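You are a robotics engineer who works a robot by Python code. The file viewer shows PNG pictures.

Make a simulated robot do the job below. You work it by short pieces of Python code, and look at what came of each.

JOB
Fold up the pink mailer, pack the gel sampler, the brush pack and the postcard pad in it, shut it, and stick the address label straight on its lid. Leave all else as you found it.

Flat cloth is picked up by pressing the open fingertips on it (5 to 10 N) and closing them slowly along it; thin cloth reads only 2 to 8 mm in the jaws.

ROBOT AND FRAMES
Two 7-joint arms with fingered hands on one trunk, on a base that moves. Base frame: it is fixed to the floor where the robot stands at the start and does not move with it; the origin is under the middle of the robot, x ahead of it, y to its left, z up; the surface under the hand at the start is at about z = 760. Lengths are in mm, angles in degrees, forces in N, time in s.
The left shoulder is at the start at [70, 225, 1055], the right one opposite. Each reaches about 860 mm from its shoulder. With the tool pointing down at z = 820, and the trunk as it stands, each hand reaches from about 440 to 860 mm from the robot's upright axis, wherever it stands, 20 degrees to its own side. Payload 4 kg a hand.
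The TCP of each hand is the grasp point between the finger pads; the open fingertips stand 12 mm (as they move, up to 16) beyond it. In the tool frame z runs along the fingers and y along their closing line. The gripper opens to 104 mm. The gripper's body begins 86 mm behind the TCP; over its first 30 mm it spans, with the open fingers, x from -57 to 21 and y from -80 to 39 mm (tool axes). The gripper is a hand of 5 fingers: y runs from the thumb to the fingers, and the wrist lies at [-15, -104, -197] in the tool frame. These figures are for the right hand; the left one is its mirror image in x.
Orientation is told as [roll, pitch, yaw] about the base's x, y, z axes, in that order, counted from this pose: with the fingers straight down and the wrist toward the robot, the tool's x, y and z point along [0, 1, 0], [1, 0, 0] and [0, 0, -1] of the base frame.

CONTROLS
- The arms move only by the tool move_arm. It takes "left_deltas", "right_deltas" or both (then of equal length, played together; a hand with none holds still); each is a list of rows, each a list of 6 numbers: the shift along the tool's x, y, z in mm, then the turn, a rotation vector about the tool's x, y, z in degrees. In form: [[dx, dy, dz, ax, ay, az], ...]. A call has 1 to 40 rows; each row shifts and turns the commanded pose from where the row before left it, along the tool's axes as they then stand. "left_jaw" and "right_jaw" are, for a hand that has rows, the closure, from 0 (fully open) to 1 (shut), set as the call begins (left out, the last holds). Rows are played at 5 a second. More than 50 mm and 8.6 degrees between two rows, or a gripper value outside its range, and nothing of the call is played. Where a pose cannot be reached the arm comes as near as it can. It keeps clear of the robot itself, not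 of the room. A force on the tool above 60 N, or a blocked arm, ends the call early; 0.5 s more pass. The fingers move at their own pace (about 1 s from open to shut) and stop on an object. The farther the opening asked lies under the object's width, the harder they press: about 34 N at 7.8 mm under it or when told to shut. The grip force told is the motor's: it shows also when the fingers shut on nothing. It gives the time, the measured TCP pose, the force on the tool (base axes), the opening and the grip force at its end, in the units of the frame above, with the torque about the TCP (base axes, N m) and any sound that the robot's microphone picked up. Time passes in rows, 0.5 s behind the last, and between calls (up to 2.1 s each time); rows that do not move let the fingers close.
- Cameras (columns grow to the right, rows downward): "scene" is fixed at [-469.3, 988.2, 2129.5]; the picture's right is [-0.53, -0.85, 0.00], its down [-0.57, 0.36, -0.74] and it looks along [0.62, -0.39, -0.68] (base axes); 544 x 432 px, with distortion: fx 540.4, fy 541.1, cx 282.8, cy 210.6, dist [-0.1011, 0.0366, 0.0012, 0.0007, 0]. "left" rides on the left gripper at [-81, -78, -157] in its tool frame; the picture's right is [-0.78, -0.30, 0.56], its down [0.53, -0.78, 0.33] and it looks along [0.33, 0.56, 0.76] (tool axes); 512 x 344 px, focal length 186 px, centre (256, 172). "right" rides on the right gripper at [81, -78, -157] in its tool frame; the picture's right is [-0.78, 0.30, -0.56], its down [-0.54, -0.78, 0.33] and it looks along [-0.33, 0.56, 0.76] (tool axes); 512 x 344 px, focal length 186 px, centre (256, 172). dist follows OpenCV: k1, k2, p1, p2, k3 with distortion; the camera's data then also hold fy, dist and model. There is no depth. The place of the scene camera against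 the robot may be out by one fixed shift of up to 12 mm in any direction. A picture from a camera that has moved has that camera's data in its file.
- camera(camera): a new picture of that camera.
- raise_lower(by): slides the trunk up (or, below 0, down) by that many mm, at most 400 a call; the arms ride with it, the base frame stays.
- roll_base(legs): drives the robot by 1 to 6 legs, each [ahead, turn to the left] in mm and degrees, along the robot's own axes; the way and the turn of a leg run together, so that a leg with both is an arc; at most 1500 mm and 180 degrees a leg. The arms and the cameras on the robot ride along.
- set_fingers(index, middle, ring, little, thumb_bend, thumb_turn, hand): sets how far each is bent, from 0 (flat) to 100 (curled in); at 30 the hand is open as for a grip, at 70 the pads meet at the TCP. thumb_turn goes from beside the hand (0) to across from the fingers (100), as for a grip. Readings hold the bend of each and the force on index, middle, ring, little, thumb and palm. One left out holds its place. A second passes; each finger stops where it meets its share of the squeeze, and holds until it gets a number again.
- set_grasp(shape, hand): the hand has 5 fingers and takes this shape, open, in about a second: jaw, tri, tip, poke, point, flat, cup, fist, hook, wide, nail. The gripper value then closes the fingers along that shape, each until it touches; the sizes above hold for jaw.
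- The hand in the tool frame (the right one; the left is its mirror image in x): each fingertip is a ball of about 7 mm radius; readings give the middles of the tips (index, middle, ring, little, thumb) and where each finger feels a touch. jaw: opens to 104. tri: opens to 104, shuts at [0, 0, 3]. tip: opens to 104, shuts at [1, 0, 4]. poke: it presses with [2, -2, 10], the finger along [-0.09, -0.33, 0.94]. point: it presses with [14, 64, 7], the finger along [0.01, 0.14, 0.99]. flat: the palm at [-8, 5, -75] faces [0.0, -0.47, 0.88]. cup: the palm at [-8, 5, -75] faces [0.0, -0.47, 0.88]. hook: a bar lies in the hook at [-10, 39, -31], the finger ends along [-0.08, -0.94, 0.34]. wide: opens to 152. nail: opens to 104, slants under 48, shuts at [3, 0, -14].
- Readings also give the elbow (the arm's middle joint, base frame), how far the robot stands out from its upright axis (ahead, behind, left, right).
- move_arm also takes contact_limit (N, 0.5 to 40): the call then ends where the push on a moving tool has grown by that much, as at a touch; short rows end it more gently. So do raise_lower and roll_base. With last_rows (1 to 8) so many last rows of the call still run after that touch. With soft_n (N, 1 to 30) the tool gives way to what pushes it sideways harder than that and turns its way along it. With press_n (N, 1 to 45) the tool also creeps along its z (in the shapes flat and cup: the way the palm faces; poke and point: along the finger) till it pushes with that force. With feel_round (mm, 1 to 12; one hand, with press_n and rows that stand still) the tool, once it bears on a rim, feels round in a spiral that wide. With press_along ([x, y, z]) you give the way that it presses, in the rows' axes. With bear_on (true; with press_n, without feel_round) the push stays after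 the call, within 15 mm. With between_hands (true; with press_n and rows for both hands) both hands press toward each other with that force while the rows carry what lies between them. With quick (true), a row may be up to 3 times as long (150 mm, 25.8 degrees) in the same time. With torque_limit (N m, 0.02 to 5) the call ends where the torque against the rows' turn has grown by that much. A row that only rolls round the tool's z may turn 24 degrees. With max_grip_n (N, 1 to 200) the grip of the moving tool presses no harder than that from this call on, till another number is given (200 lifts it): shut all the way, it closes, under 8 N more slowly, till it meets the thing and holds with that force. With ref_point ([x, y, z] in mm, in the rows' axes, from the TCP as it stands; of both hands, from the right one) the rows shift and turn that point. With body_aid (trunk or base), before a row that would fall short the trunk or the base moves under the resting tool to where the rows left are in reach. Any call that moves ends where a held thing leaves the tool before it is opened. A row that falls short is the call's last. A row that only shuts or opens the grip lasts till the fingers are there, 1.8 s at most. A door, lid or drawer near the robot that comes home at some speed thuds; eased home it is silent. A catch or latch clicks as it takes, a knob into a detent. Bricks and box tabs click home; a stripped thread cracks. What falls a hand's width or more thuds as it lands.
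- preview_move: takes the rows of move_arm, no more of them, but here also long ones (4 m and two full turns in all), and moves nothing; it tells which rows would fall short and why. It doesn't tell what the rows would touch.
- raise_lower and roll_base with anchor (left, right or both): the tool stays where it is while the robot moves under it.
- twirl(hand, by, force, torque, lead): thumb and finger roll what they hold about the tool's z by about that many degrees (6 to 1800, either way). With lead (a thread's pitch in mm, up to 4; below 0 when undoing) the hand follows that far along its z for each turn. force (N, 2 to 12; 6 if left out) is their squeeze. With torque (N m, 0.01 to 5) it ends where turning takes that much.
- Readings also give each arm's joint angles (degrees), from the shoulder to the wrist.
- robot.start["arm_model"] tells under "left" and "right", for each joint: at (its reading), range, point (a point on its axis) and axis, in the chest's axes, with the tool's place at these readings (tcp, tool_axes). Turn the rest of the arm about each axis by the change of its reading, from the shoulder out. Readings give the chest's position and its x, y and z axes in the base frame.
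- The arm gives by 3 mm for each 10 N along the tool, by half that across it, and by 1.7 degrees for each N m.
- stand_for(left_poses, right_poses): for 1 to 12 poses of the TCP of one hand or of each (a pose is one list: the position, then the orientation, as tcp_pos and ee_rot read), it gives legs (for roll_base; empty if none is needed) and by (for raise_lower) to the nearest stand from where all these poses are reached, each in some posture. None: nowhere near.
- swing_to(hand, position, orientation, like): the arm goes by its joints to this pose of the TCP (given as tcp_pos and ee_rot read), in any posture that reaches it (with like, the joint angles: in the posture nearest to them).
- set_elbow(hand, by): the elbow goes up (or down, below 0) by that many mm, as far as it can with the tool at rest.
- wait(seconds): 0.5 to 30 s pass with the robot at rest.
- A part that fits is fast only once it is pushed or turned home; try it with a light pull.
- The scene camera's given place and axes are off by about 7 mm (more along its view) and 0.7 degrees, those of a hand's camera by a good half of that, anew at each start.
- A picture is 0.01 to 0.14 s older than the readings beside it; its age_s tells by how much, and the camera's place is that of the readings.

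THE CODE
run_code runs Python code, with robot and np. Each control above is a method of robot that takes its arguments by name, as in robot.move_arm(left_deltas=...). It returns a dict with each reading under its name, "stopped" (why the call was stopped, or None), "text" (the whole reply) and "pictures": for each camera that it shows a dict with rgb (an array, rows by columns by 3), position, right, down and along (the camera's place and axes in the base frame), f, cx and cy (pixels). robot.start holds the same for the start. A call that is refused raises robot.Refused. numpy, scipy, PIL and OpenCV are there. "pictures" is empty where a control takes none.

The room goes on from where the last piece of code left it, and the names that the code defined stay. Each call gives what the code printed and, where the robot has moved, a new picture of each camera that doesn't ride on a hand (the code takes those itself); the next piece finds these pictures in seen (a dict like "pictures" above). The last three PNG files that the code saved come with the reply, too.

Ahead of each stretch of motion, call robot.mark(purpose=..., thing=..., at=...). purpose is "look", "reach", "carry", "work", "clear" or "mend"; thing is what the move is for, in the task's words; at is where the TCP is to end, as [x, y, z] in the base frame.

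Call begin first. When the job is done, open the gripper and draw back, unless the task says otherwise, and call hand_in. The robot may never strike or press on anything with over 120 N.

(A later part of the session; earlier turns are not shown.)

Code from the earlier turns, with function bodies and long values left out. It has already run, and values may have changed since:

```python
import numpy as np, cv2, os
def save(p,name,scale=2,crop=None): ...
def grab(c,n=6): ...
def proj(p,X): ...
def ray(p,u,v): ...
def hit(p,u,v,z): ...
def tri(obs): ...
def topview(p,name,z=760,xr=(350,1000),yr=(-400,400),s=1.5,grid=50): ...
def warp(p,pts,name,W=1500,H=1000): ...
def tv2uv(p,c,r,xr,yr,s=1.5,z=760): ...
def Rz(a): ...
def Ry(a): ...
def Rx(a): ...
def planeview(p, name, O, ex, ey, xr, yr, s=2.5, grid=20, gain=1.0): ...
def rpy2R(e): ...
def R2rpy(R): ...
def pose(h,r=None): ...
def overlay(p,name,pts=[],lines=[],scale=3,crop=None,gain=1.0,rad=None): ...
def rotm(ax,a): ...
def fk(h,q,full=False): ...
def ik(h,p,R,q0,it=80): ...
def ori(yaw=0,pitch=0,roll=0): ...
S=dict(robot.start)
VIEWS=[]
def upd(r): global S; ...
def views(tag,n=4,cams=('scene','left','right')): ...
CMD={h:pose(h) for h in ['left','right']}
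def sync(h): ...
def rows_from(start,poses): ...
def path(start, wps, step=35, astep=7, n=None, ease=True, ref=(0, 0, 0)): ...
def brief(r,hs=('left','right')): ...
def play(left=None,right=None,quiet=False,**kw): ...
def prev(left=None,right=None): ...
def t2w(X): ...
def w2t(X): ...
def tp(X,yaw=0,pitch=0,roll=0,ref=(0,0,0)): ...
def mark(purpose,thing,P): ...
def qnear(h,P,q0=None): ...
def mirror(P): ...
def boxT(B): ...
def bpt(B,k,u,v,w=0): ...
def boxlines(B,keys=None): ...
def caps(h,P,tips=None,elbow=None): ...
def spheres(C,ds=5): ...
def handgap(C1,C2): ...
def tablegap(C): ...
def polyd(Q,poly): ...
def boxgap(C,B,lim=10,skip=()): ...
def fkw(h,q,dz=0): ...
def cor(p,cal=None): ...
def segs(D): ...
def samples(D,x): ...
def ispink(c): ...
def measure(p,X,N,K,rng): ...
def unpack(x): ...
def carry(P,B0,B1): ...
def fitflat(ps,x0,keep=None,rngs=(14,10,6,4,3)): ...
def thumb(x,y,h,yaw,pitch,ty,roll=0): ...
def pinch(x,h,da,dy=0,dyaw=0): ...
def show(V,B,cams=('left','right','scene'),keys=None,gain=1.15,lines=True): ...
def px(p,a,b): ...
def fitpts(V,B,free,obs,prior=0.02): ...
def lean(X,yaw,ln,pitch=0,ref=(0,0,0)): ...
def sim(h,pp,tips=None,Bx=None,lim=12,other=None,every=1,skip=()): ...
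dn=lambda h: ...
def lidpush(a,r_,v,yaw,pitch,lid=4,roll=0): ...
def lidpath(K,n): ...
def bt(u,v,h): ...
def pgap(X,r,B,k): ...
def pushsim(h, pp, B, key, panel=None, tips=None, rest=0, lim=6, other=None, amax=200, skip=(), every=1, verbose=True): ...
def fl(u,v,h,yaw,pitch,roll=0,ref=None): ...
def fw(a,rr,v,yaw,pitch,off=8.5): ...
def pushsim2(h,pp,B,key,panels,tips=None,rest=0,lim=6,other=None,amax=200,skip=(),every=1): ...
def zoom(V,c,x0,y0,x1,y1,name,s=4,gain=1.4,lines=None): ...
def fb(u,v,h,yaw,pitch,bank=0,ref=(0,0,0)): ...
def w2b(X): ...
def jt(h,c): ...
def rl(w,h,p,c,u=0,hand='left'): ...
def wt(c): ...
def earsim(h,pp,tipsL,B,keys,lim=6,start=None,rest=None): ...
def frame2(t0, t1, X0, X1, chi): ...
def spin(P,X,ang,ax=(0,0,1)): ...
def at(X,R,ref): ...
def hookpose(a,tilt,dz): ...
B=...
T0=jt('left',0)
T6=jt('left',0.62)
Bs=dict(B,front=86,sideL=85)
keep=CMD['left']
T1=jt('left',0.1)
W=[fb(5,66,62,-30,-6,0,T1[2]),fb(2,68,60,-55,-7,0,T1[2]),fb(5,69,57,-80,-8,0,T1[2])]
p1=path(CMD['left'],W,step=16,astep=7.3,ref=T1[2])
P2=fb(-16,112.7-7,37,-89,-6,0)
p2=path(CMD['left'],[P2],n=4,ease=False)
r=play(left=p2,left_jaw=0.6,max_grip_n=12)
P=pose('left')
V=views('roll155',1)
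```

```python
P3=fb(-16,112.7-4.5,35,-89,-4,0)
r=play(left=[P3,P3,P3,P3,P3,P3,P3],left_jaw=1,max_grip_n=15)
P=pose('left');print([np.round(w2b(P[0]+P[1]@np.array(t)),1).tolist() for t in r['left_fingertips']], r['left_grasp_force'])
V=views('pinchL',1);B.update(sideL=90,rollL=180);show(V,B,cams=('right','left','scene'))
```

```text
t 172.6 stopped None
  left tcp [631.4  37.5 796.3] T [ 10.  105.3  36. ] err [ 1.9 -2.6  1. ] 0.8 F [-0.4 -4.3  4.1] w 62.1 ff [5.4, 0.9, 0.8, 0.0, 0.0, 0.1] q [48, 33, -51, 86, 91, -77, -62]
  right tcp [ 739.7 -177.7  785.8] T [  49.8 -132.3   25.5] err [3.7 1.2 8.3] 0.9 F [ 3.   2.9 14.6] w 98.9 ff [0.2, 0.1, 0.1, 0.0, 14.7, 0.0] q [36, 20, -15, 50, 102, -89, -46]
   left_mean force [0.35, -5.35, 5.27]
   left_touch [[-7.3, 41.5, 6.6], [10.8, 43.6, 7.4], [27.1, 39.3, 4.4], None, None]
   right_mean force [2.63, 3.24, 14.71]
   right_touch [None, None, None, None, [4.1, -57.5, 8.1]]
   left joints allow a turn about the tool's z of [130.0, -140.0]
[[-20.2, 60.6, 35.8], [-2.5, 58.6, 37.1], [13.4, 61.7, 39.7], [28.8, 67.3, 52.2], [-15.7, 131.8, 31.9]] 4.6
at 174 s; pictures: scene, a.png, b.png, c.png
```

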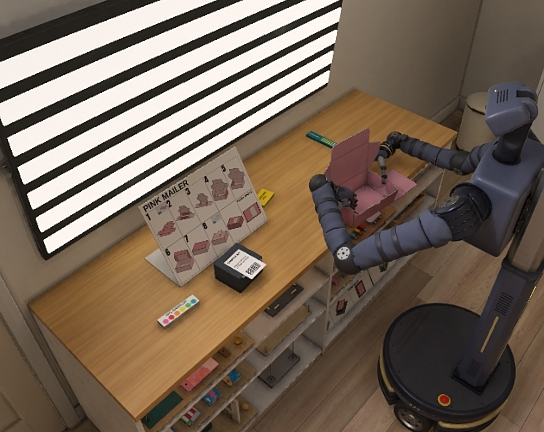

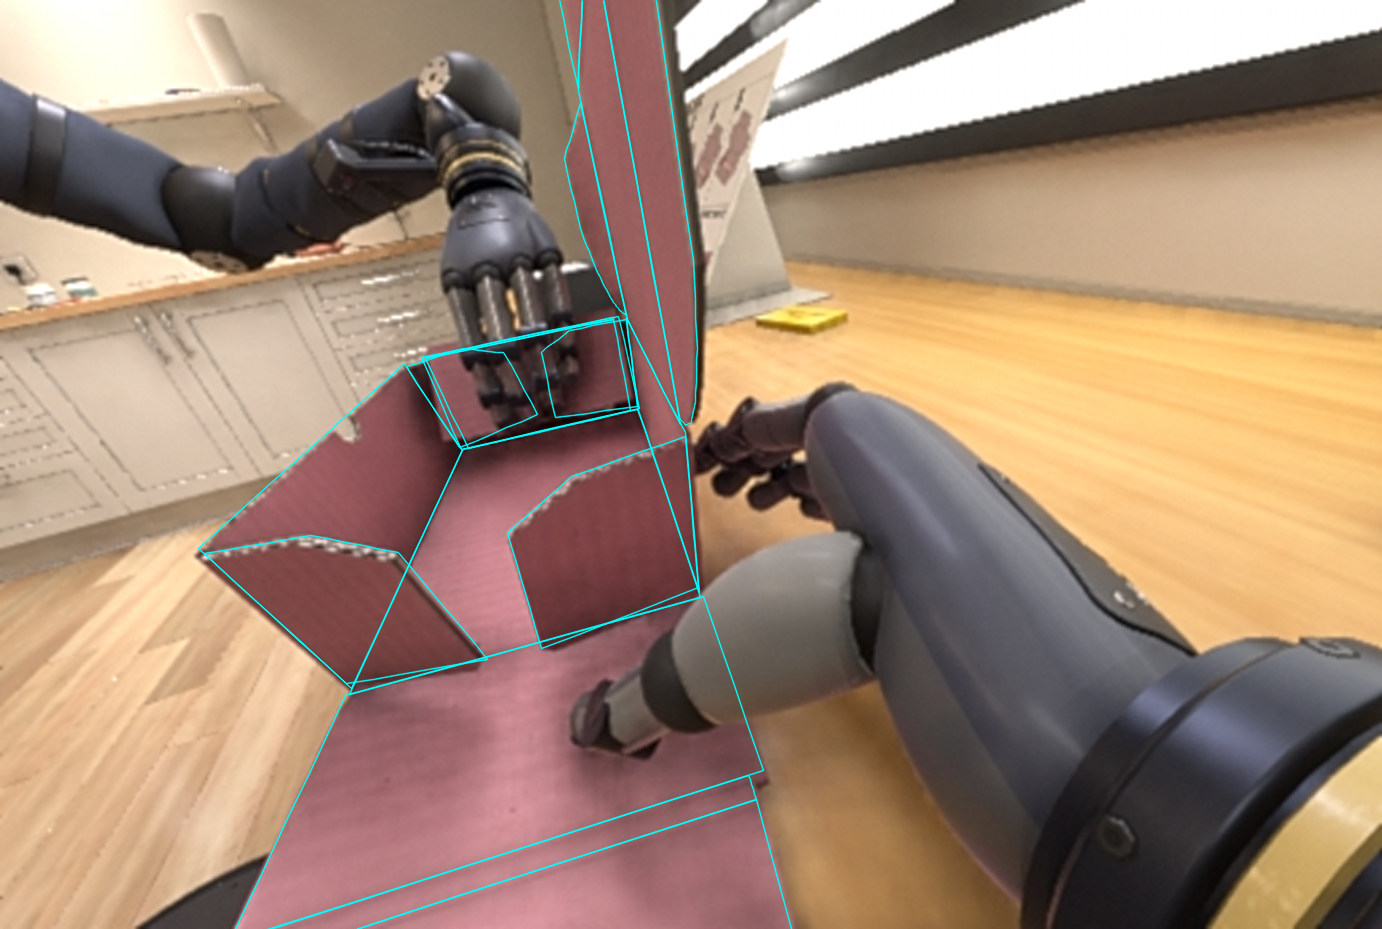

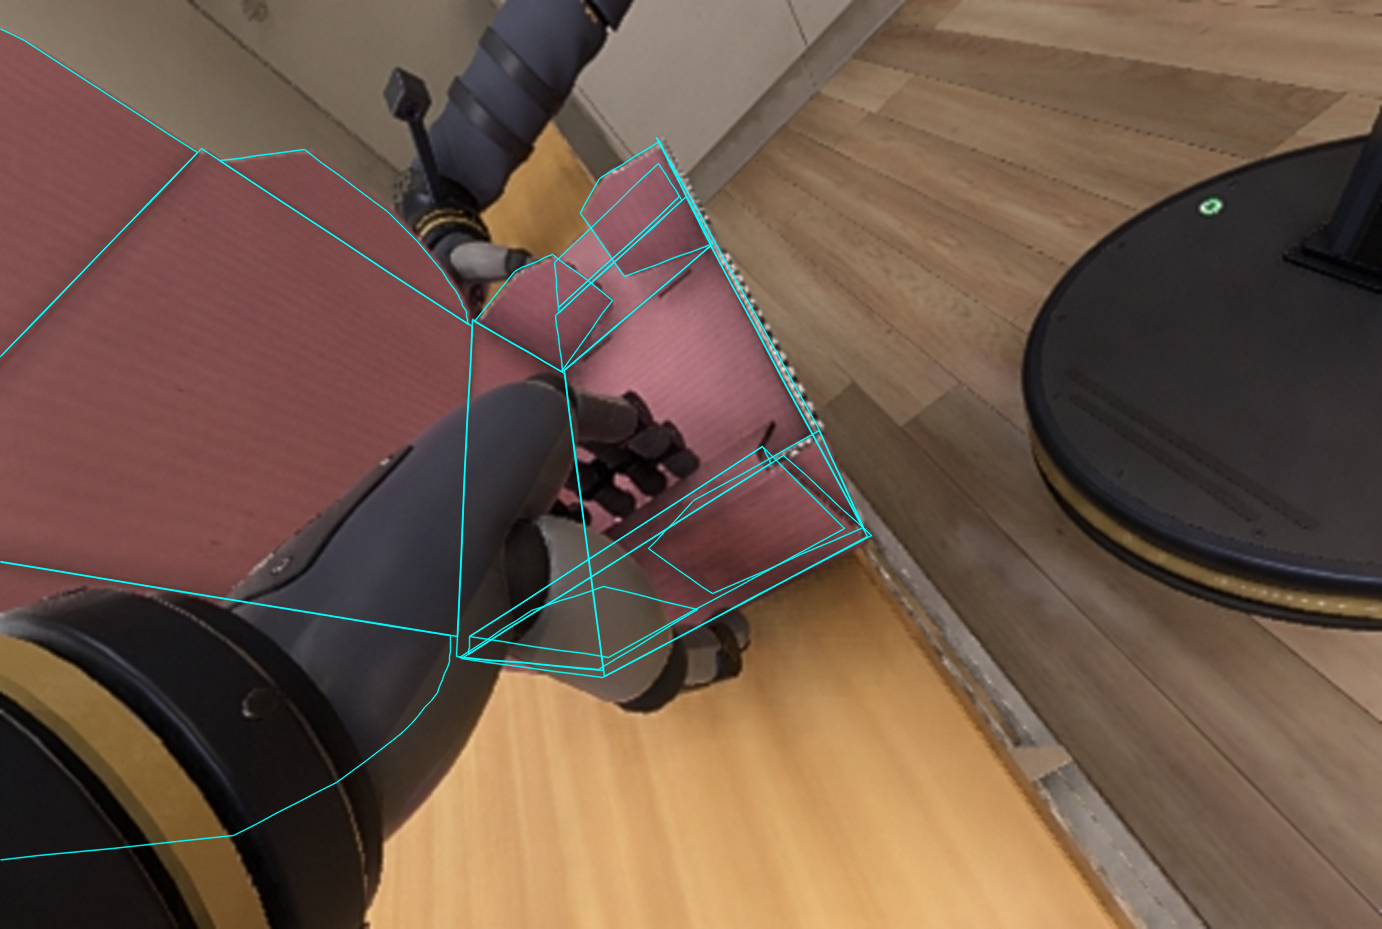

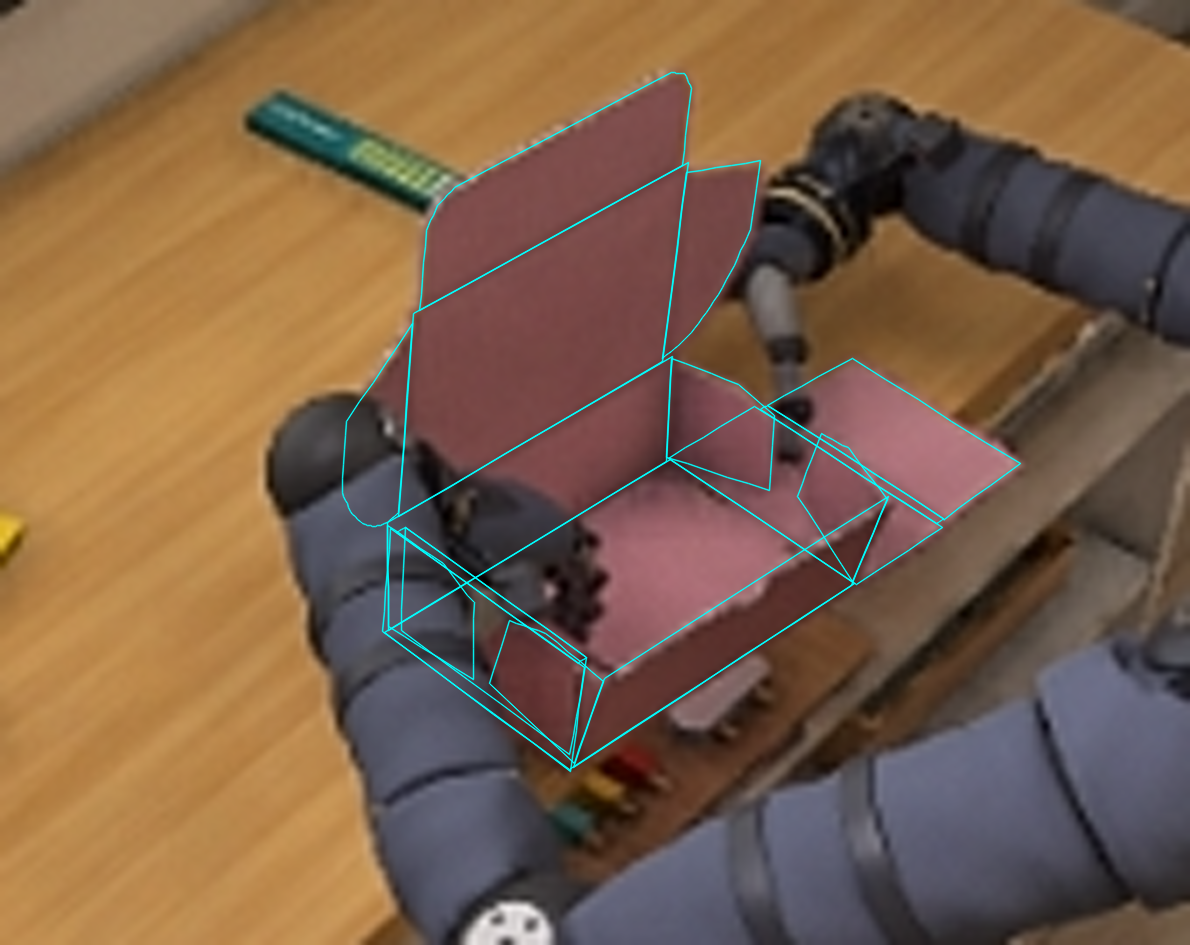

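```python
Vl=grab('left',4);Vl['cam']='left';Vl['tag']='pinchL';Vl['tips']=V['left']['tips'];Vl['tcp']=V['left']['tcp'];Vl['disp']=(0,0,2.7)
V2_=dict(V,left=Vl)
zoom(V2_,'left',720,390,890,570,'a.png',6,1.7)
zoom(V,'right',380,290,680,480,'b.png',4,1.9)
Vp=VIEWS[-3];print(Vp['tag']);zoom(Vp,'left',690,400,860,580,'c.png',6,1.7)
```

```text
roll130
at 178 s; pictures: a.png, b.png, c.png
```

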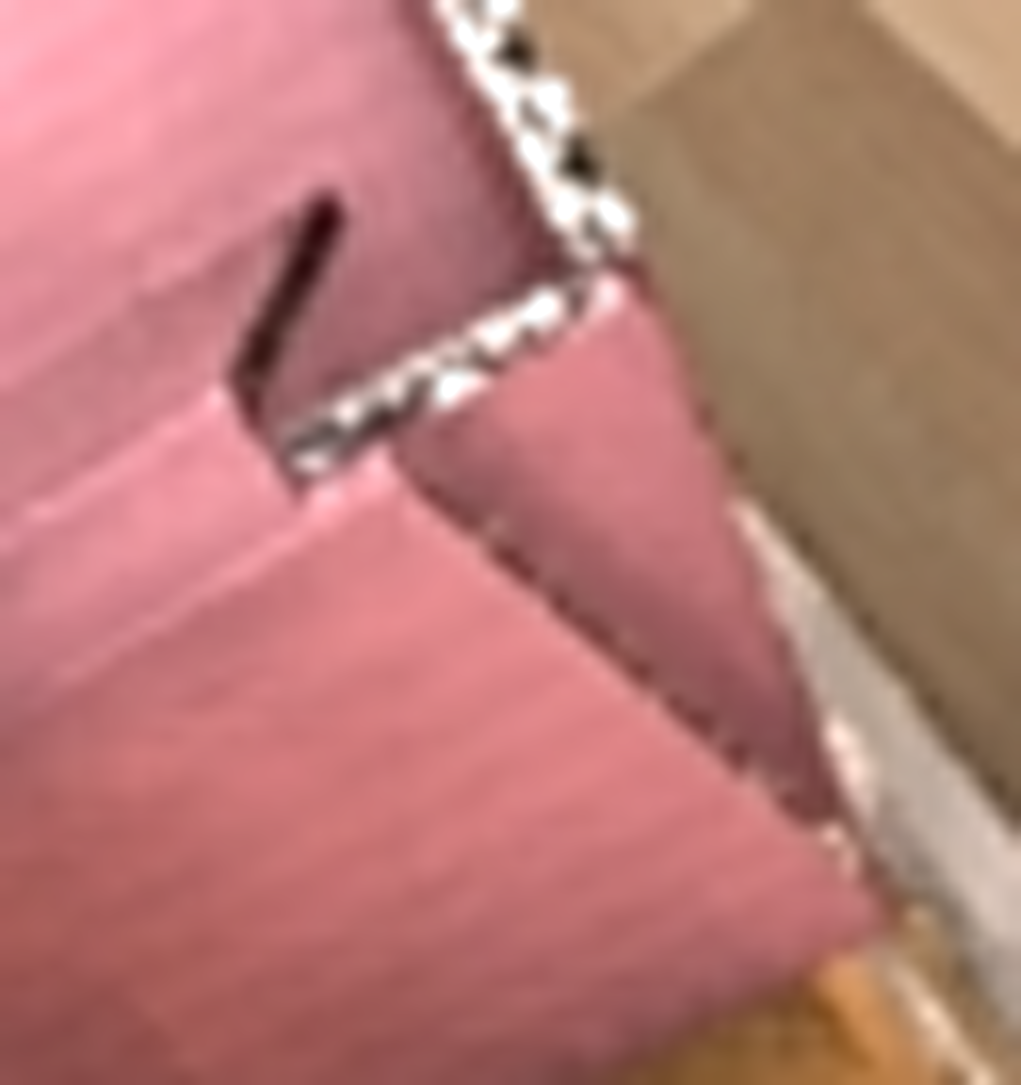

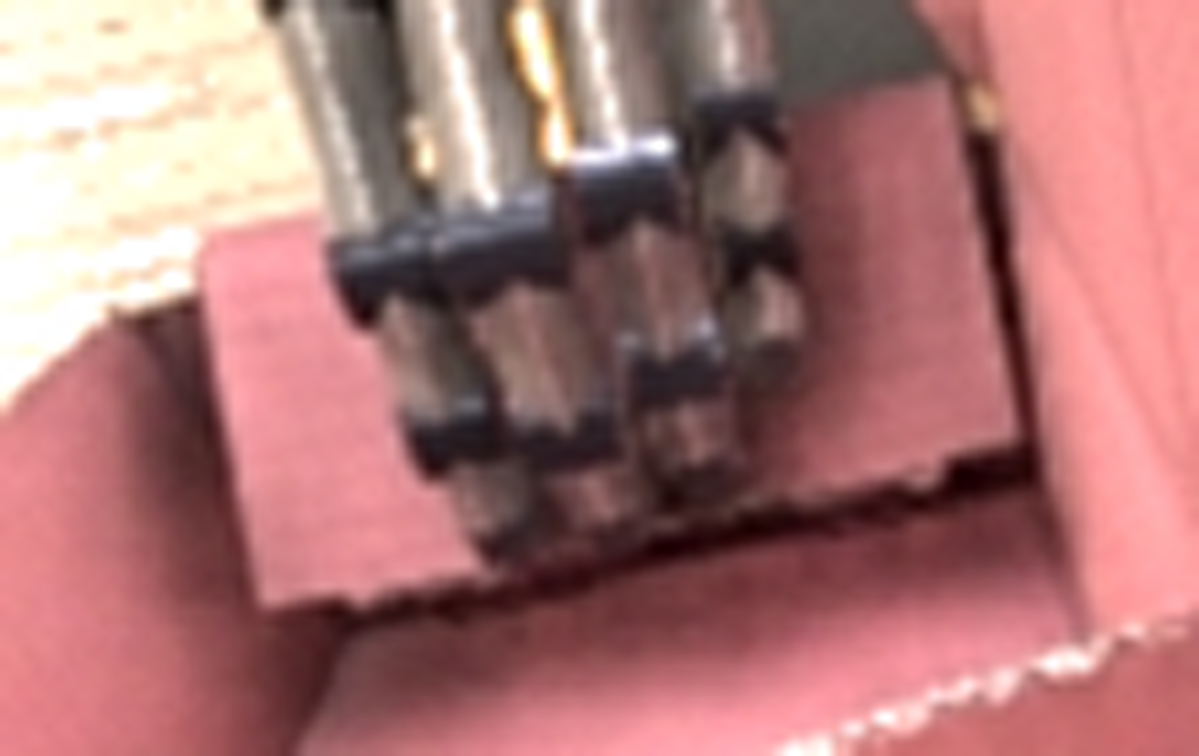

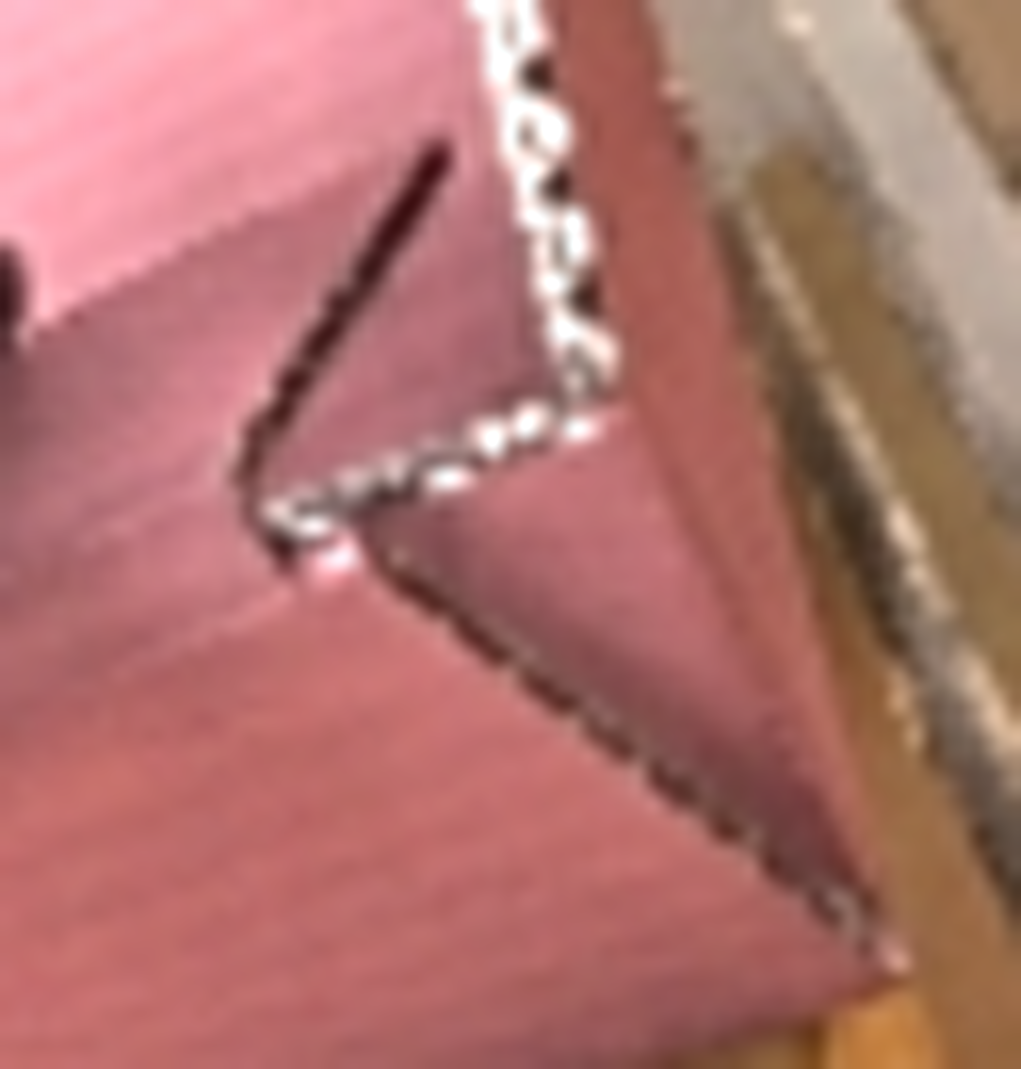

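```python
B=fitpts(V,B,['x','y','yaw','front','back','sideL','rollL'],[('right','base',-69,-112.7,350,696),('right','front',-142.4,-109.8,200,555),('right','back',141.4,-109.8,686,438),('right','innerL',-63,263.5,445,442),('right','innerL',63,263.5,635,400),('left','base',-69,112.7,866,545),('left','sideL',-70.3,186,783,467),('left','front',-142.4,109.8,820,430),('left','innerL',-63,263.5,774,423),('left','base',69,-112.7,563,371),('scene','base',-69,112.7,572,772)])
cX=0.3;TX=jt('left',cX)
W=[fb(-4,66,42,-72,-2,3,TX[2]),fb(-18,68,44,-52,0,8,TX[2]),fb(-95,100,42,-39,4,12,TX[4]),fb(-81,99,42,-39,4,14,TX[4])]
p1=path(CMD['left'],W,step=13,astep=7,ref=TX[2])
pushsim2('left',p1,dict(B),'rollL',['innerL'],TX,lim=10,rest=60)
print([np.round(w2b(p1[-1][0]+p1[-1][1]@t)).tolist() for t in TX])
p2=path(p1[-1],[fb(-80,99,40,-28,5,17,TX[4]),fb(-80,99,38,-17,5,20,TX[4])],n=6,ease=False,ref=TX[4])
keep=CMD['left'];CMD['left']=p1[-1];pushsim2('left',p2,dict(B,front=89,sideL=89),'rollL',['innerL'],TX,lim=8,rest=60);CMD['left']=keep
print([np.round(w2b(p2[-1][0]+p2[-1][1]@t)).tolist() for t in TX])
```

```text
{'x': 9.3, 'y': -1.0, 'yaw': -8.7, 'front': 78.7, 'back': 85.1, 'sideL': 87.8, 'rollL': 138.2} res [0.4, -1.6, -1.1, -2.8, -0.1, -2.3, -0.1, 1.3, -1.1, 1.1, -0.5, -1.6, -0.0, 0.6, -0.5, -0.3, 0.1, -0.5, 0.0, -0.0, -1.0, -0.5]
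0 rollL 144 f1 innerL [ -8 254] d0 | [ 47  35 -52  90  90 -74 -58] e0 tab 23.4 thumb  
1 rollL 143 f1 innerL [-12 254] d0 | [ 46  38 -53  95  87 -71 -51] e0 tab 25.2 thumb  
2 rollL 142 f1 innerL [-17 254] d1 | [ 45  40 -54 101  82 -67 -42] e0 tab 27 thumb  
3 rollL 141 f2 innerL [ -5 248] d0 | [ 44  42 -55 106  76 -64 -33] e0 tab 28.3 thumb sideL/thenar:8.7 spineL/thenar:8.3 
4 rollL 141 f2 innerL [-10 247] d0 | [ 43  43 -56 111  68 -62 -23] e0 tab 29.7 f0 sideL/thumb:7.1 sideL/thenar:7.4 spineL/thenar:8 spineL/thumb:9.6 
5 rollL 141 f2 innerL [-15 246] d0 | [ 41  44 -57 115  60 -62 -13] e0 tab 29.6 f0 front/thumb:6.7 front/thenar:8.5 earFL/thumb:6.3 sideL/thumb:10 
6 rollL 141 f2 innerL [-18 245] d0 | [ 40  44 -57 119  52 -63  -3] e0 tab 29.1 f0 front/thumb:4.9 front/thenar:9.4 earFL/thumb:5.5 
7 rollL 141 f2 innerL [-17 245] d0 | [ 40  42 -59 121  44 -68   6] e0 tab 28.3 f0 front/thumb:6.2 earFL/thumb:7.7 
8 rollL 141 f2 innerL [-13 246] d1 | [ 41  39 -60 121  38 -73  13] e0 tab 27.4 f0 front/thumb:5.9 
9 rollL 140 f2 innerL [ -8 247] d1 | [ 43  36 -62 121  33 -78  19] e0 tab 26.5 f0 front/thumb:2.8 
10 rollL 139 f2 innerL [  0 247] d1 | [ 44  35 -64 119  33 -78  19] e0 tab 26.4 f0 front/thumb:-4.8 front/thenar:8.9 earFL/thumb:6.4 
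11 rollL 138 f2 innerL [  5 247] d0 | [ 46  35 -65 119  32 -77  20] e0 tab 26.4 f0 front/thumb:-8.1 front/thenar:8.9 earFL/thumb:4.2 
[[-16.0, 41.0, 34.0], [-5.0, 54.0, 37.0], [5.0, 65.0, 45.0], [12.0, 73.0, 65.0], [-81.0, 99.0, 42.0]]
0 rollL 143 f2 innerL [  8 242] d0 | [ 41  31 -59 118  28 -82  18] e0 tab 25.1 f0 front/thumb:1.6 front/thenar:7.6 earFL/thumb:7.8 
1 rollL 150 f2 innerL [ 10 238] d1 | [ 42  31 -61 118  25 -85  22] e0 tab 23.9 f0 front/thumb:1 front/thenar:6.1 earFL/thumb:7.6 
2 rollL 157 f2 innerL [ 11 234] d1 | [ 43  30 -63 118  23 -87  26] e0 tab 22.8 f0 front/thumb:0.2 front/thenar:4.7 earFL/thumb:7.5 
3 rollL 172 f3 innerL [ 16 207] d0 | [ 44  29 -65 117  21 -89  30] e0 tab 22 f0 front/thumb:-0.6 front/thenar:3.3 earFL/thumb:7.5 earBL/f3:6.5 spineL/f3:6.9 
4 rollL 200 f3 innerL [ 16 201] d-0 | [ 45  28 -66 116  19 -92  34] e0 tab 21.3 f0 front/thumb:-1.4 front/thenar:2.1 earFL/thumb:7.5 earBL/f3:0.7 sideL/f3:4.7 spineL/f3:0.9 
5 rollL 200 f3 innerL [ 15 203] d-6 | [ 46  28 -68 116  18 -94  38] e0 tab 20.6 f0 front/thumb:-2.2 front/thenar:0.8 earFL/thumb:7.5 earBL/f3:-5.1 earBL/f2:2.8 sideL/f3:-1.1 sideL/f2:6.5 spineL/f3:-3.8 
[[3.0, 71.0, 28.0], [7.0, 86.0, 33.0], [13.0, 100.0, 42.0], [15.0, 108.0, 63.0], [-80.0, 99.0, 38.0]]
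at 178 s; pictures: none, as the robot has not moved
```

```python
W=[fb(-4,65,41,-72,-2,2,TX[2]),fb(-18,67,42,-53,0,5,TX[2]),fb(-94,101,41,-40,2,8,TX[4]),fb(-80,100,41,-40,3,9,TX[4])]
p1=path(CMD['left'],W,step=14,astep=7,ref=TX[2])
pushsim2('left',p1,dict(B),'rollL',['innerL'],TX,lim=7,rest=60)
print([np.round(w2b(p1[-1][0]+p1[-1][1]@t)).tolist() for t in TX])
TY=TX.copy();TY[:3]=jt('left',0.88)[:3]
p2=[p1[-1]]+path(p1[-1],[fb(-80,100,40,-27,3,11,TX[4])],n=5,ease=False,ref=TX[4])
keep=CMD['left'];CMD['left']=p1[-1];pushsim2('left',p2,dict(B,front=89,sideL=89),'rollL',['innerL'],TY,lim=8,rest=60);CMD['left']=keep
print([np.round(w2b(p2[-1][0]+p2[-1][1]@t)).tolist() for t in TY])
r=prev(left=p1+p2)
```

```text
0 rollL 144 f1 innerL [ -8 255] d0 | [ 47  35 -52  90  90 -74 -58] e0 tab 23.3 thumb  
1 rollL 143 f1 innerL [-12 255] d1 | [ 46  38 -53  95  87 -71 -51] e0 tab 25 thumb  
2 rollL 142 f1 innerL [-17 255] d1 | [ 45  40 -54 101  82 -67 -41] e0 tab 26.7 thumb  
3 rollL 141 f2 innerL [ -6 249] d0 | [ 44  42 -55 106  76 -64 -31] e0 tab 27.9 thumb  
4 rollL 142 f2 innerL [-12 248] d1 | [ 42  43 -56 111  68 -62 -21] e0 tab 29 f0 sideL/thumb:6.3 sideL/thenar:6.8 
5 rollL 142 f2 innerL [-17 247] d0 | [ 41  44 -57 115  60 -62 -10] e0 tab 28.7 f0 front/thumb:4.7 earFL/thumb:4.7 
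6 rollL 142 f2 innerL [-18 247] d1 | [ 41  43 -57 118  52 -64   0] e0 tab 28.6 f0 front/thumb:4.1 earFL/thumb:5.1 
7 rollL 141 f2 innerL [-15 247] d1 | [ 41  41 -59 120  45 -68   9] e0 tab 29 f0 front/thumb:4.5 
8 rollL 139 f2 innerL [ -8 247] d0 | [ 42  38 -60 120  38 -73  17] e0 tab 29 f0 front/thumb:2.1 
9 rollL 139 f2 innerL [  0 248] d0 | [ 44  37 -61 118  38 -73  17] e0 tab 28.1 f0 front/thumb:-5.9 earFL/thumb:5.5 
10 rollL 139 f2 innerL [  6 249] d0 | [ 45  36 -62 117  39 -73  17] e0 tab 27.3 f0 front/thumb:-7.8 earFL/thumb:3.1 
[[-16.0, 40.0, 35.0], [-5.0, 53.0, 37.0], [6.0, 64.0, 43.0], [13.0, 74.0, 62.0], [-80.0, 100.0, 41.0]]
0 rollL 157 f2 innerL [-18 232] d0 | [ 41  34 -57 117  37 -75  14] e0 tab 28.3 f0 front/thumb:0.9 earFL/thumb:6.7 
1 rollL 161 f2 innerL [-17 230] d1 | [ 41  34 -59 117  36 -76  17] e0 tab 28.1 f0 front/thumb:0.6 earFL/thumb:6.7 
2 rollL 165 f2 innerL [-16 228] d0 | [ 42  34 -60 118  34 -77  20] e0 tab 27.8 f0 front/thumb:0.4 front/thenar:7.9 earFL/thumb:6.7 
3 rollL 169 f2 innerL [-16 227] d0 | [ 43  34 -61 118  32 -78  23] e0 tab 27.6 f0 front/thumb:0.1 front/thenar:7.4 earFL/thumb:6.7 
4 rollL 174 f2 innerL [-16 225] d0 | [ 43  34 -62 118  30 -79  27] e0 tab 27.3 f0 front/thumb:-0.2 front/thenar:7 earFL/thumb:6.7 
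5 rollL 179 f2 innerL [-16 224] d0 | [ 44  34 -63 118  29 -81  30] e0 tab 27.1 f0 front/thumb:-0.5 front/thenar:6.6 earFL/f2:5.4 earFL/thumb:6.7 earBL/f3:7.8 spineL/f3:7 
[[-31.0, 69.0, 34.0], [-23.0, 84.0, 37.0], [-16.0, 97.0, 44.0], [16.0, 95.0, 62.0], [-80.0, 100.0, 40.0]]
preview 17 rows: every row is in reach
left fingertips at the last pose, as now bent (base frame): [[652.0, -11.0, 793.0], [660.0, 5.0, 796.0], [662.0, 20.0, 803.0], [663.0, 33.0, 819.0], [586.0, 16.0, 800.0]]
at 180 s; pictures: scene
```

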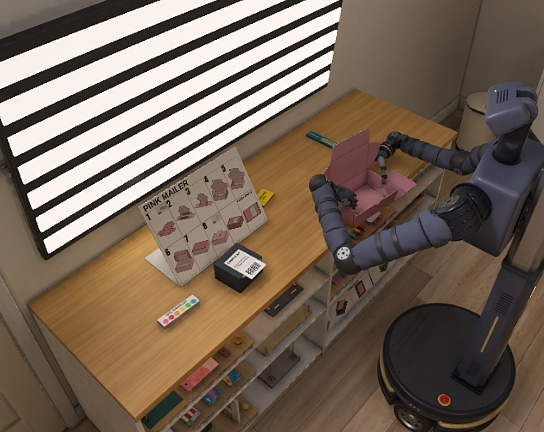

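```python
cX=0.25;TX=jt('left',cX)
W=[fb(-4,62,44,-72,-2,2,TX[2]),fb(-20,64,46,-53,0,5,TX[2]),fb(-97,101,43,-40,2,8,TX[4]),fb(-81.5,100,42,-40,2,9,TX[4])]
p1=path(CMD['left'],W,step=14,astep=7,ref=TX[2])
pushsim2('left',p1,dict(B),'rollL',['innerL'],TX,lim=7,rest=60,every=2)
mark('mend','pink mailer: front wall upright again',p1[-1])
r=play(left=p1,left_jaw=cX)
def tipsb(h):
    P=pose(h);return [np.round(w2b(P[0]+P[1]@np.array(t)),1).tolist() for t in S[h+'_fingertips']]
print(tipsb('left'),r['left_bend'])
V=views('x2',1);B.update(front=88,rollL=136);show(V,B,cams=('right','left'))
```

```text
0 rollL 142 f1 innerL [ -8 256] d1 | [ 47  35 -52  90  90 -74 -57] e0 tab 23.8 thumb  
2 rollL 138 f1 innerL [-17 256] d1 | [ 45  40 -54 101  82 -67 -41] e0 tab 29.2 thumb  
4 rollL 137 f2 innerL [-13 248] d1 | [ 43  44 -56 112  68 -62 -19] e0 tab 32.9 f0  
6 rollL 137 f2 innerL [-20 247] d1 | [ 41  43 -58 120  52 -65   2] e0 tab 32.4 f0  
8 rollL 135 f2 innerL [ -7 249] d0 | [ 42  38 -61 120  38 -73  17] e0 tab 30.7 f0 front/thumb:3.7 
10 rollL 135 f2 innerL [  8 250] d0 | [ 45  37 -62 118  38 -72  17] e0 tab 29.7 f0 front/thumb:-8.2 earFL/thumb:3.5 
t 183.6 stopped None
  left tcp [606.7  -1.3 802.5] T [-25.1  75.5  42.2] err [ 0.   0.7 -0.4] 0.1 F [-1.  -0.9  1.2] w 79.0 ff [0.0, 0.0, 0.9, 0.1, 0.4, 0.0] q [39, 34, -55, 118, 36, -76, 12]
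  right tcp [ 740.  -177.4  785.6] T [  50.2 -132.1   25.3] err [4.1 1.4 8.1] 1.0 F [ 3.6  1.9 14.2] w 99.6 ff [1.0, 0.1, 0.0, 0.0, 14.4, 0.0] q [36, 20, -15, 50, 102, -88, -45]
   left_touch [None, None, [31.5, 50.3, 7.5], None, [3.9, -40.0, -29.8]]
   right_touch [[9.8, 47.9, 6.8], None, None, None, [3.5, -58.2, 8.5]]
   left joints allow a turn about the tool's z of [200.0, -90.0]
[[-13.7, 36.7, 35.9], [-3.2, 49.5, 38.3], [8.3, 60.0, 45.0], [17.0, 69.2, 61.2], [-81.5, 100.6, 40.4]] [40.0, 40.0, 39.0, 41.0, 39.0, 99.0]
at 184 s; pictures: scene, a.png, b.png
```

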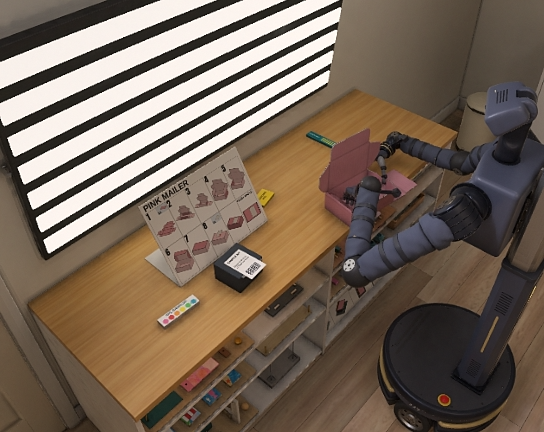

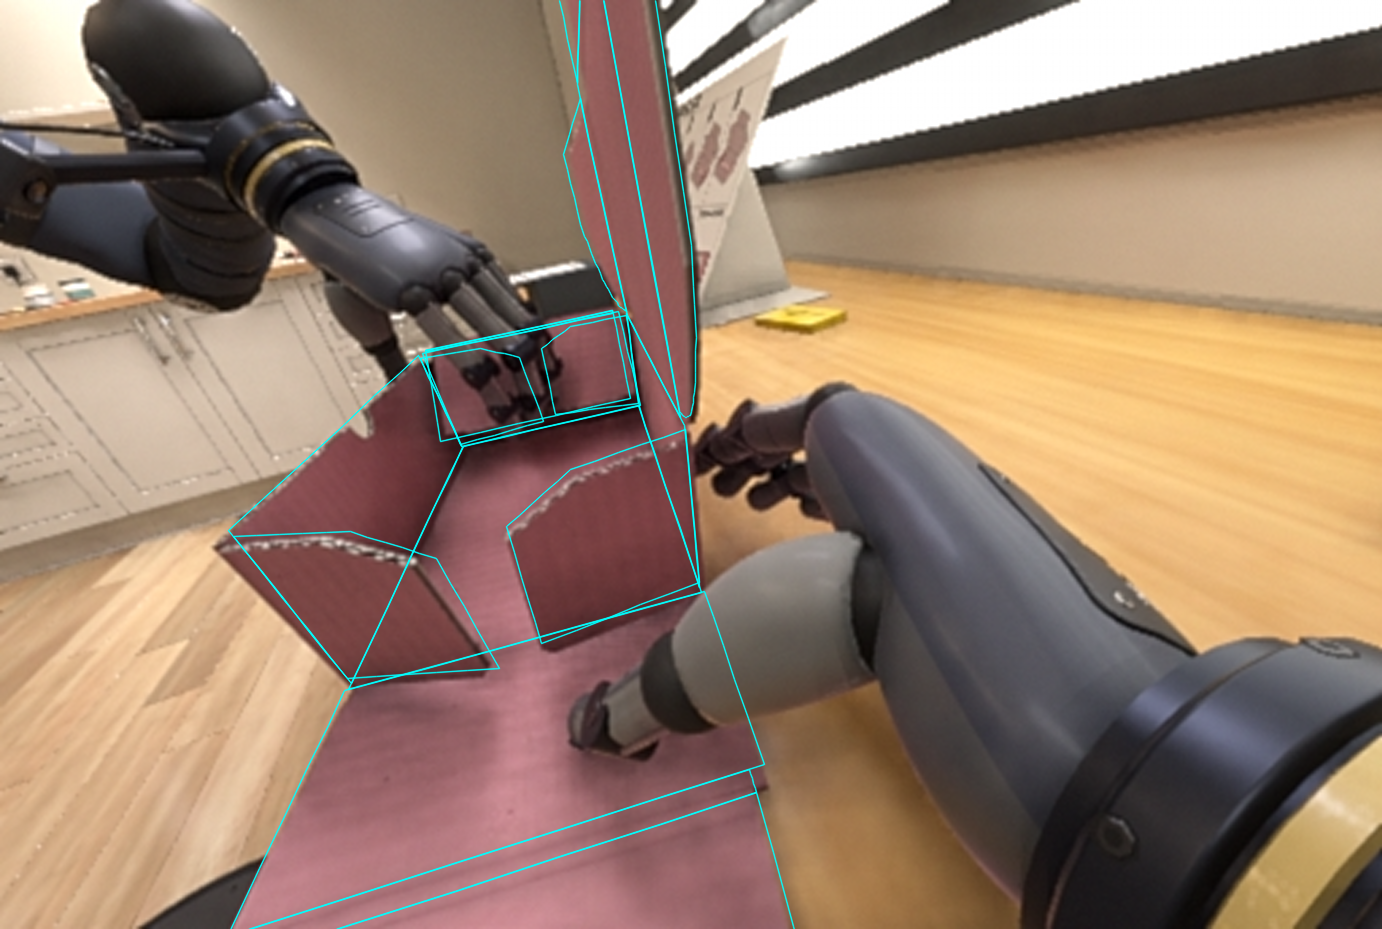

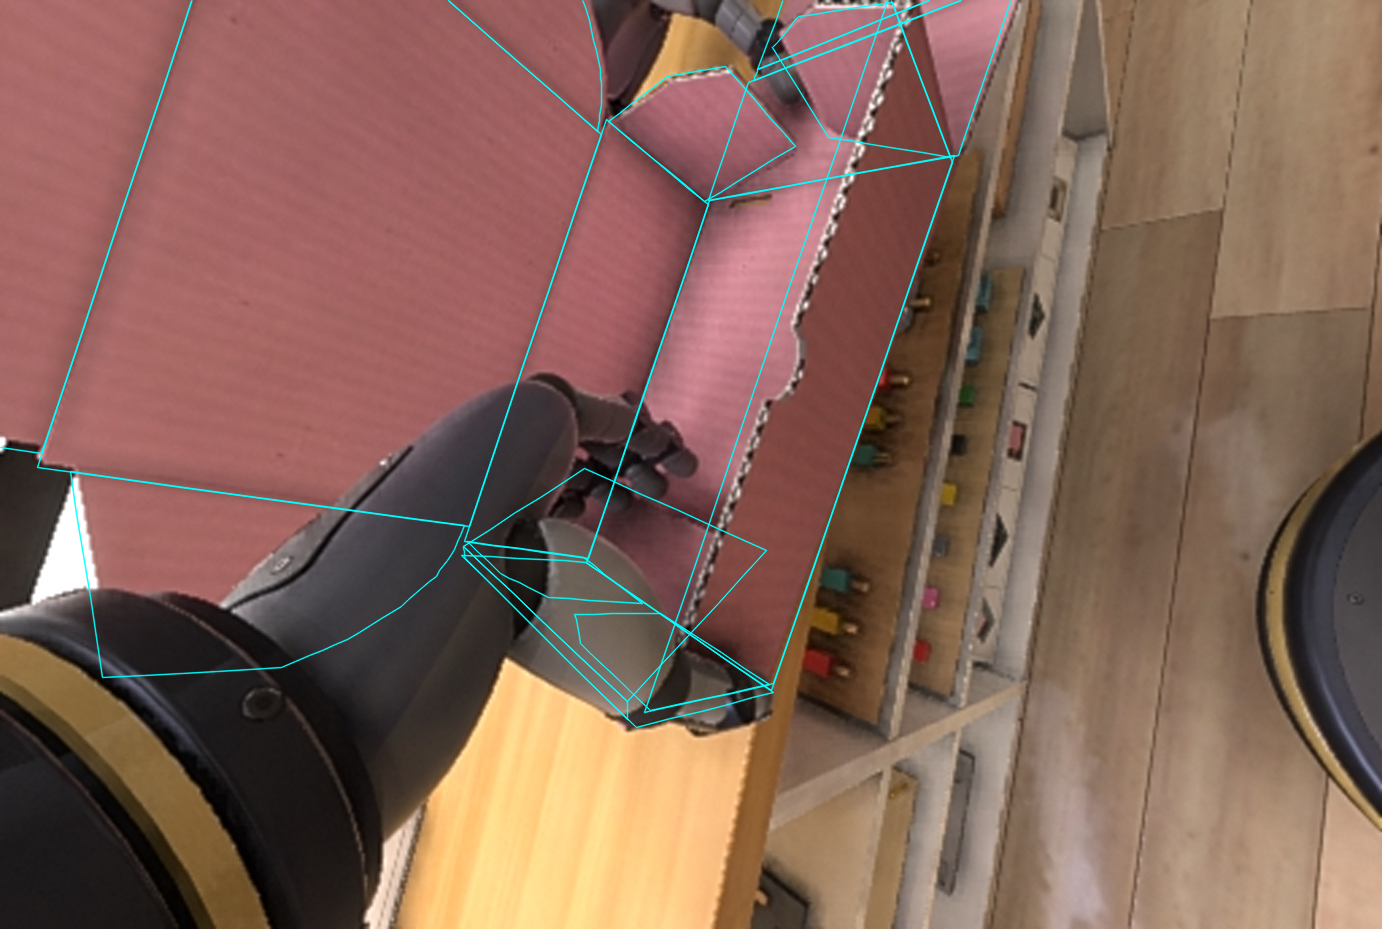

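```python
Pq=fb(-76.5,99,42,-38,2,9,TX[4])
mark('work','pink mailer: press left inner wall home',Pq)
r=play(left=path(CMD['left'],[Pq],n=2,ease=False),quiet=True)
r=upd(robot.set_fingers(index=62,middle=64,ring=65,hand='left'));brief(r)
print(tipsb('left'),r['left_bend'])
V=views('x3',1);B.update(front=88,rollL=158);show(V,B,cams=('right','left'))
```

```text
t 185.8 stopped None
  left tcp [614.1  -2.5 803. ] T [-18.4  72.2  42.7] err [ 0.7 -2.   0.1] 0.3 F [-1.9 -1.5  0.4] w 51.5 ff [0.1, 1.5, 0.1, 0.1, 1.5, 0.0] q [39, 33, -55, 117, 35, -76, 14]
  right tcp [ 740.  -177.4  785.5] T [  50.2 -132.1   25.2] err [4.1 1.4 8. ] 0.9 F [ 3.5  0.8 14.4] w 98.5 ff [1.2, 0.0, 0.1, 0.1, 14.6, 0.0] q [36, 20, -15, 50, 102, -88, -45]
   left_mean force [-1.35, -0.99, 0.61]
   left_touch [None, [16.7, 27.3, 13.6], None, None, [4.2, -41.0, -29.3]]
   right_mean force [2.6, 2.57, 14.33]
   right_touch [[9.9, 48.2, 7.1], None, None, None, [4.0, -58.0, 8.3]]
[[-27.3, 52.4, 37.3], [-9.3, 61.7, 37.6], [12.9, 65.9, 45.7], [23.3, 71.2, 61.8], [-75.1, 98.2, 41.8]] [61.0, 53.0, 44.0, 43.0, 41.0, 99.0]
at 186 s; pictures: scene, a.png, b.png
```

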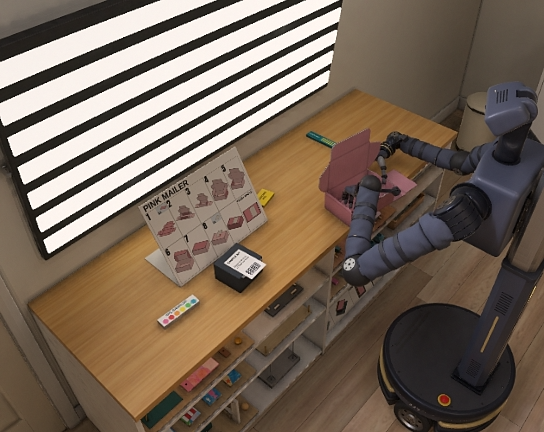

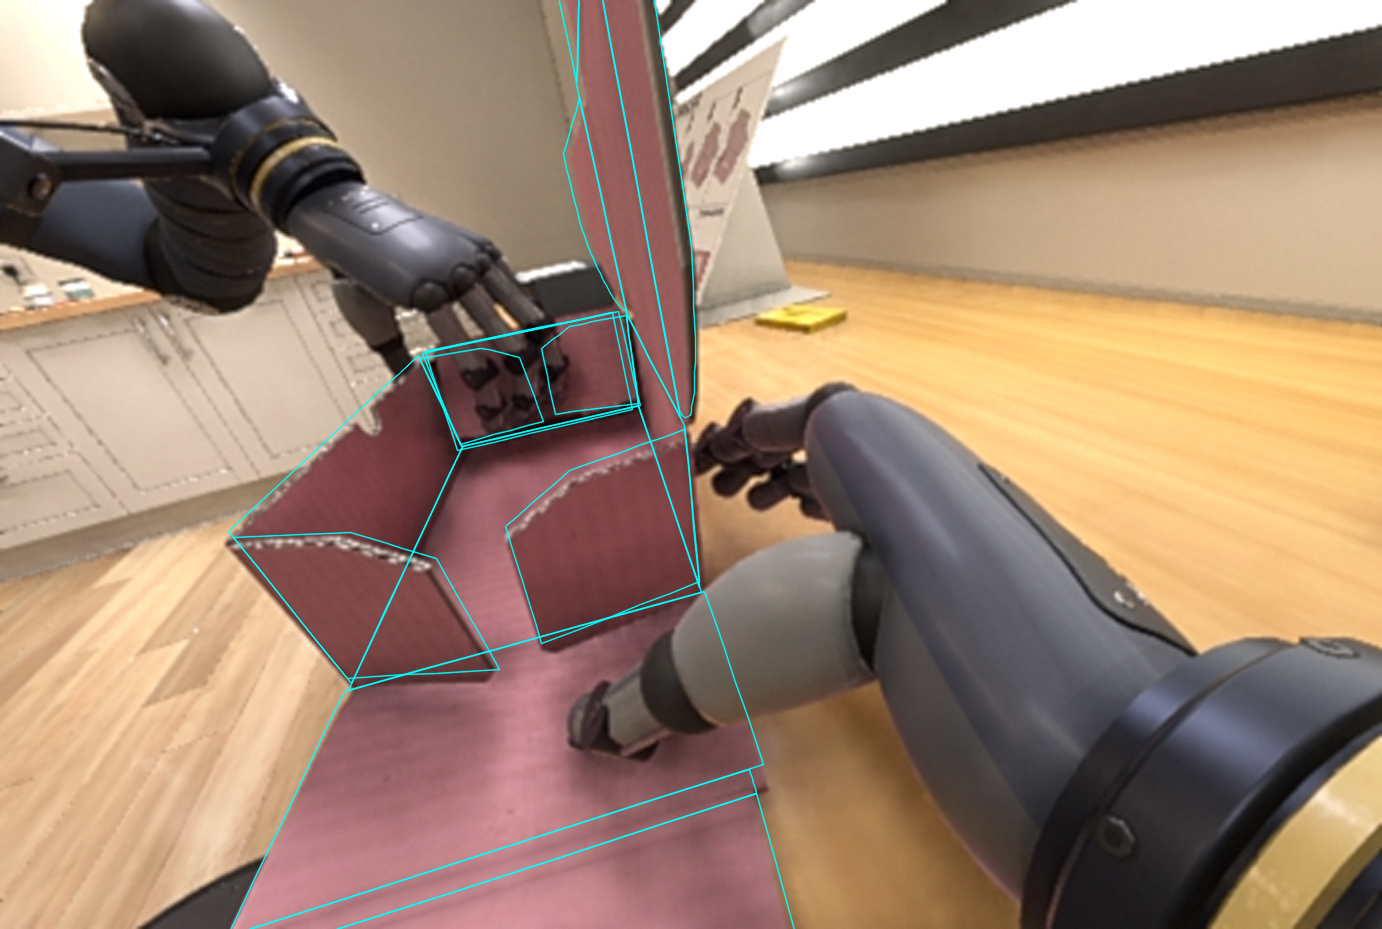

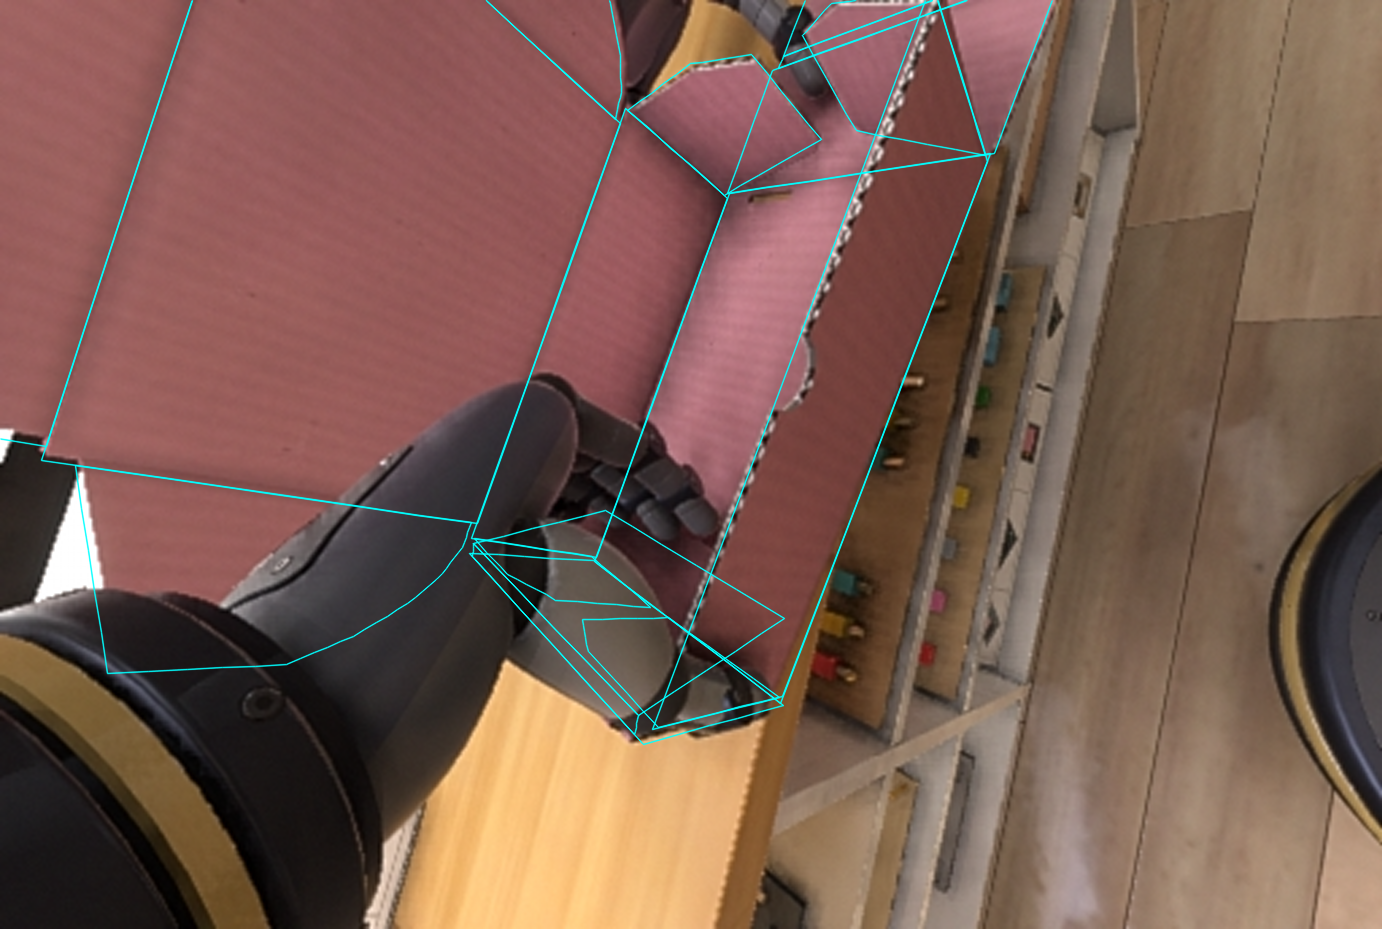

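```python
r=upd(robot.wait(seconds=1));brief(r);print(tipsb('left'),r['left_bend'],r['left_grasp_force'])
```

```text
t 186.9 stopped None
  left tcp [613.9  -2.4 802.9] T [-18.5  72.3  42.6] err [ 0.6 -1.8 -0. ] 0.3 F [-2.1 -0.4  0. ] w 50.0 ff [0.1, 0.9, 0.0, 0.0, 1.4, 0.0] q [39, 33, -55, 117, 35, -76, 14]
  right tcp [ 740.  -177.5  785.6] T [  50.1 -132.2   25.3] err [4.  1.3 8.1] 0.9 F [ 4.   1.1 14.7] w 99.5 ff [1.4, 0.1, 0.0, 0.0, 14.7, 0.0] q [36, 20, -15, 50, 102, -88, -45]
   left_mean force [-1.35, -1.17, 0.4]
   left_touch [None, [16.2, 27.4, 14.3], None, None, [4.4, -41.5, -28.4]]
   right_mean force [2.37, 2.2, 14.33]
   right_touch [[10.1, 47.9, 6.6], None, None, None, [3.8, -57.7, 7.9]]
[[-27.7, 52.4, 36.8], [-9.2, 60.8, 37.2], [12.8, 66.2, 45.6], [23.1, 71.4, 61.7], [-75.3, 98.2, 41.7]] [62.0, 53.0, 44.0, 43.0, 42.0, 100.0] 0.8
at 187 s; pictures: scene
```

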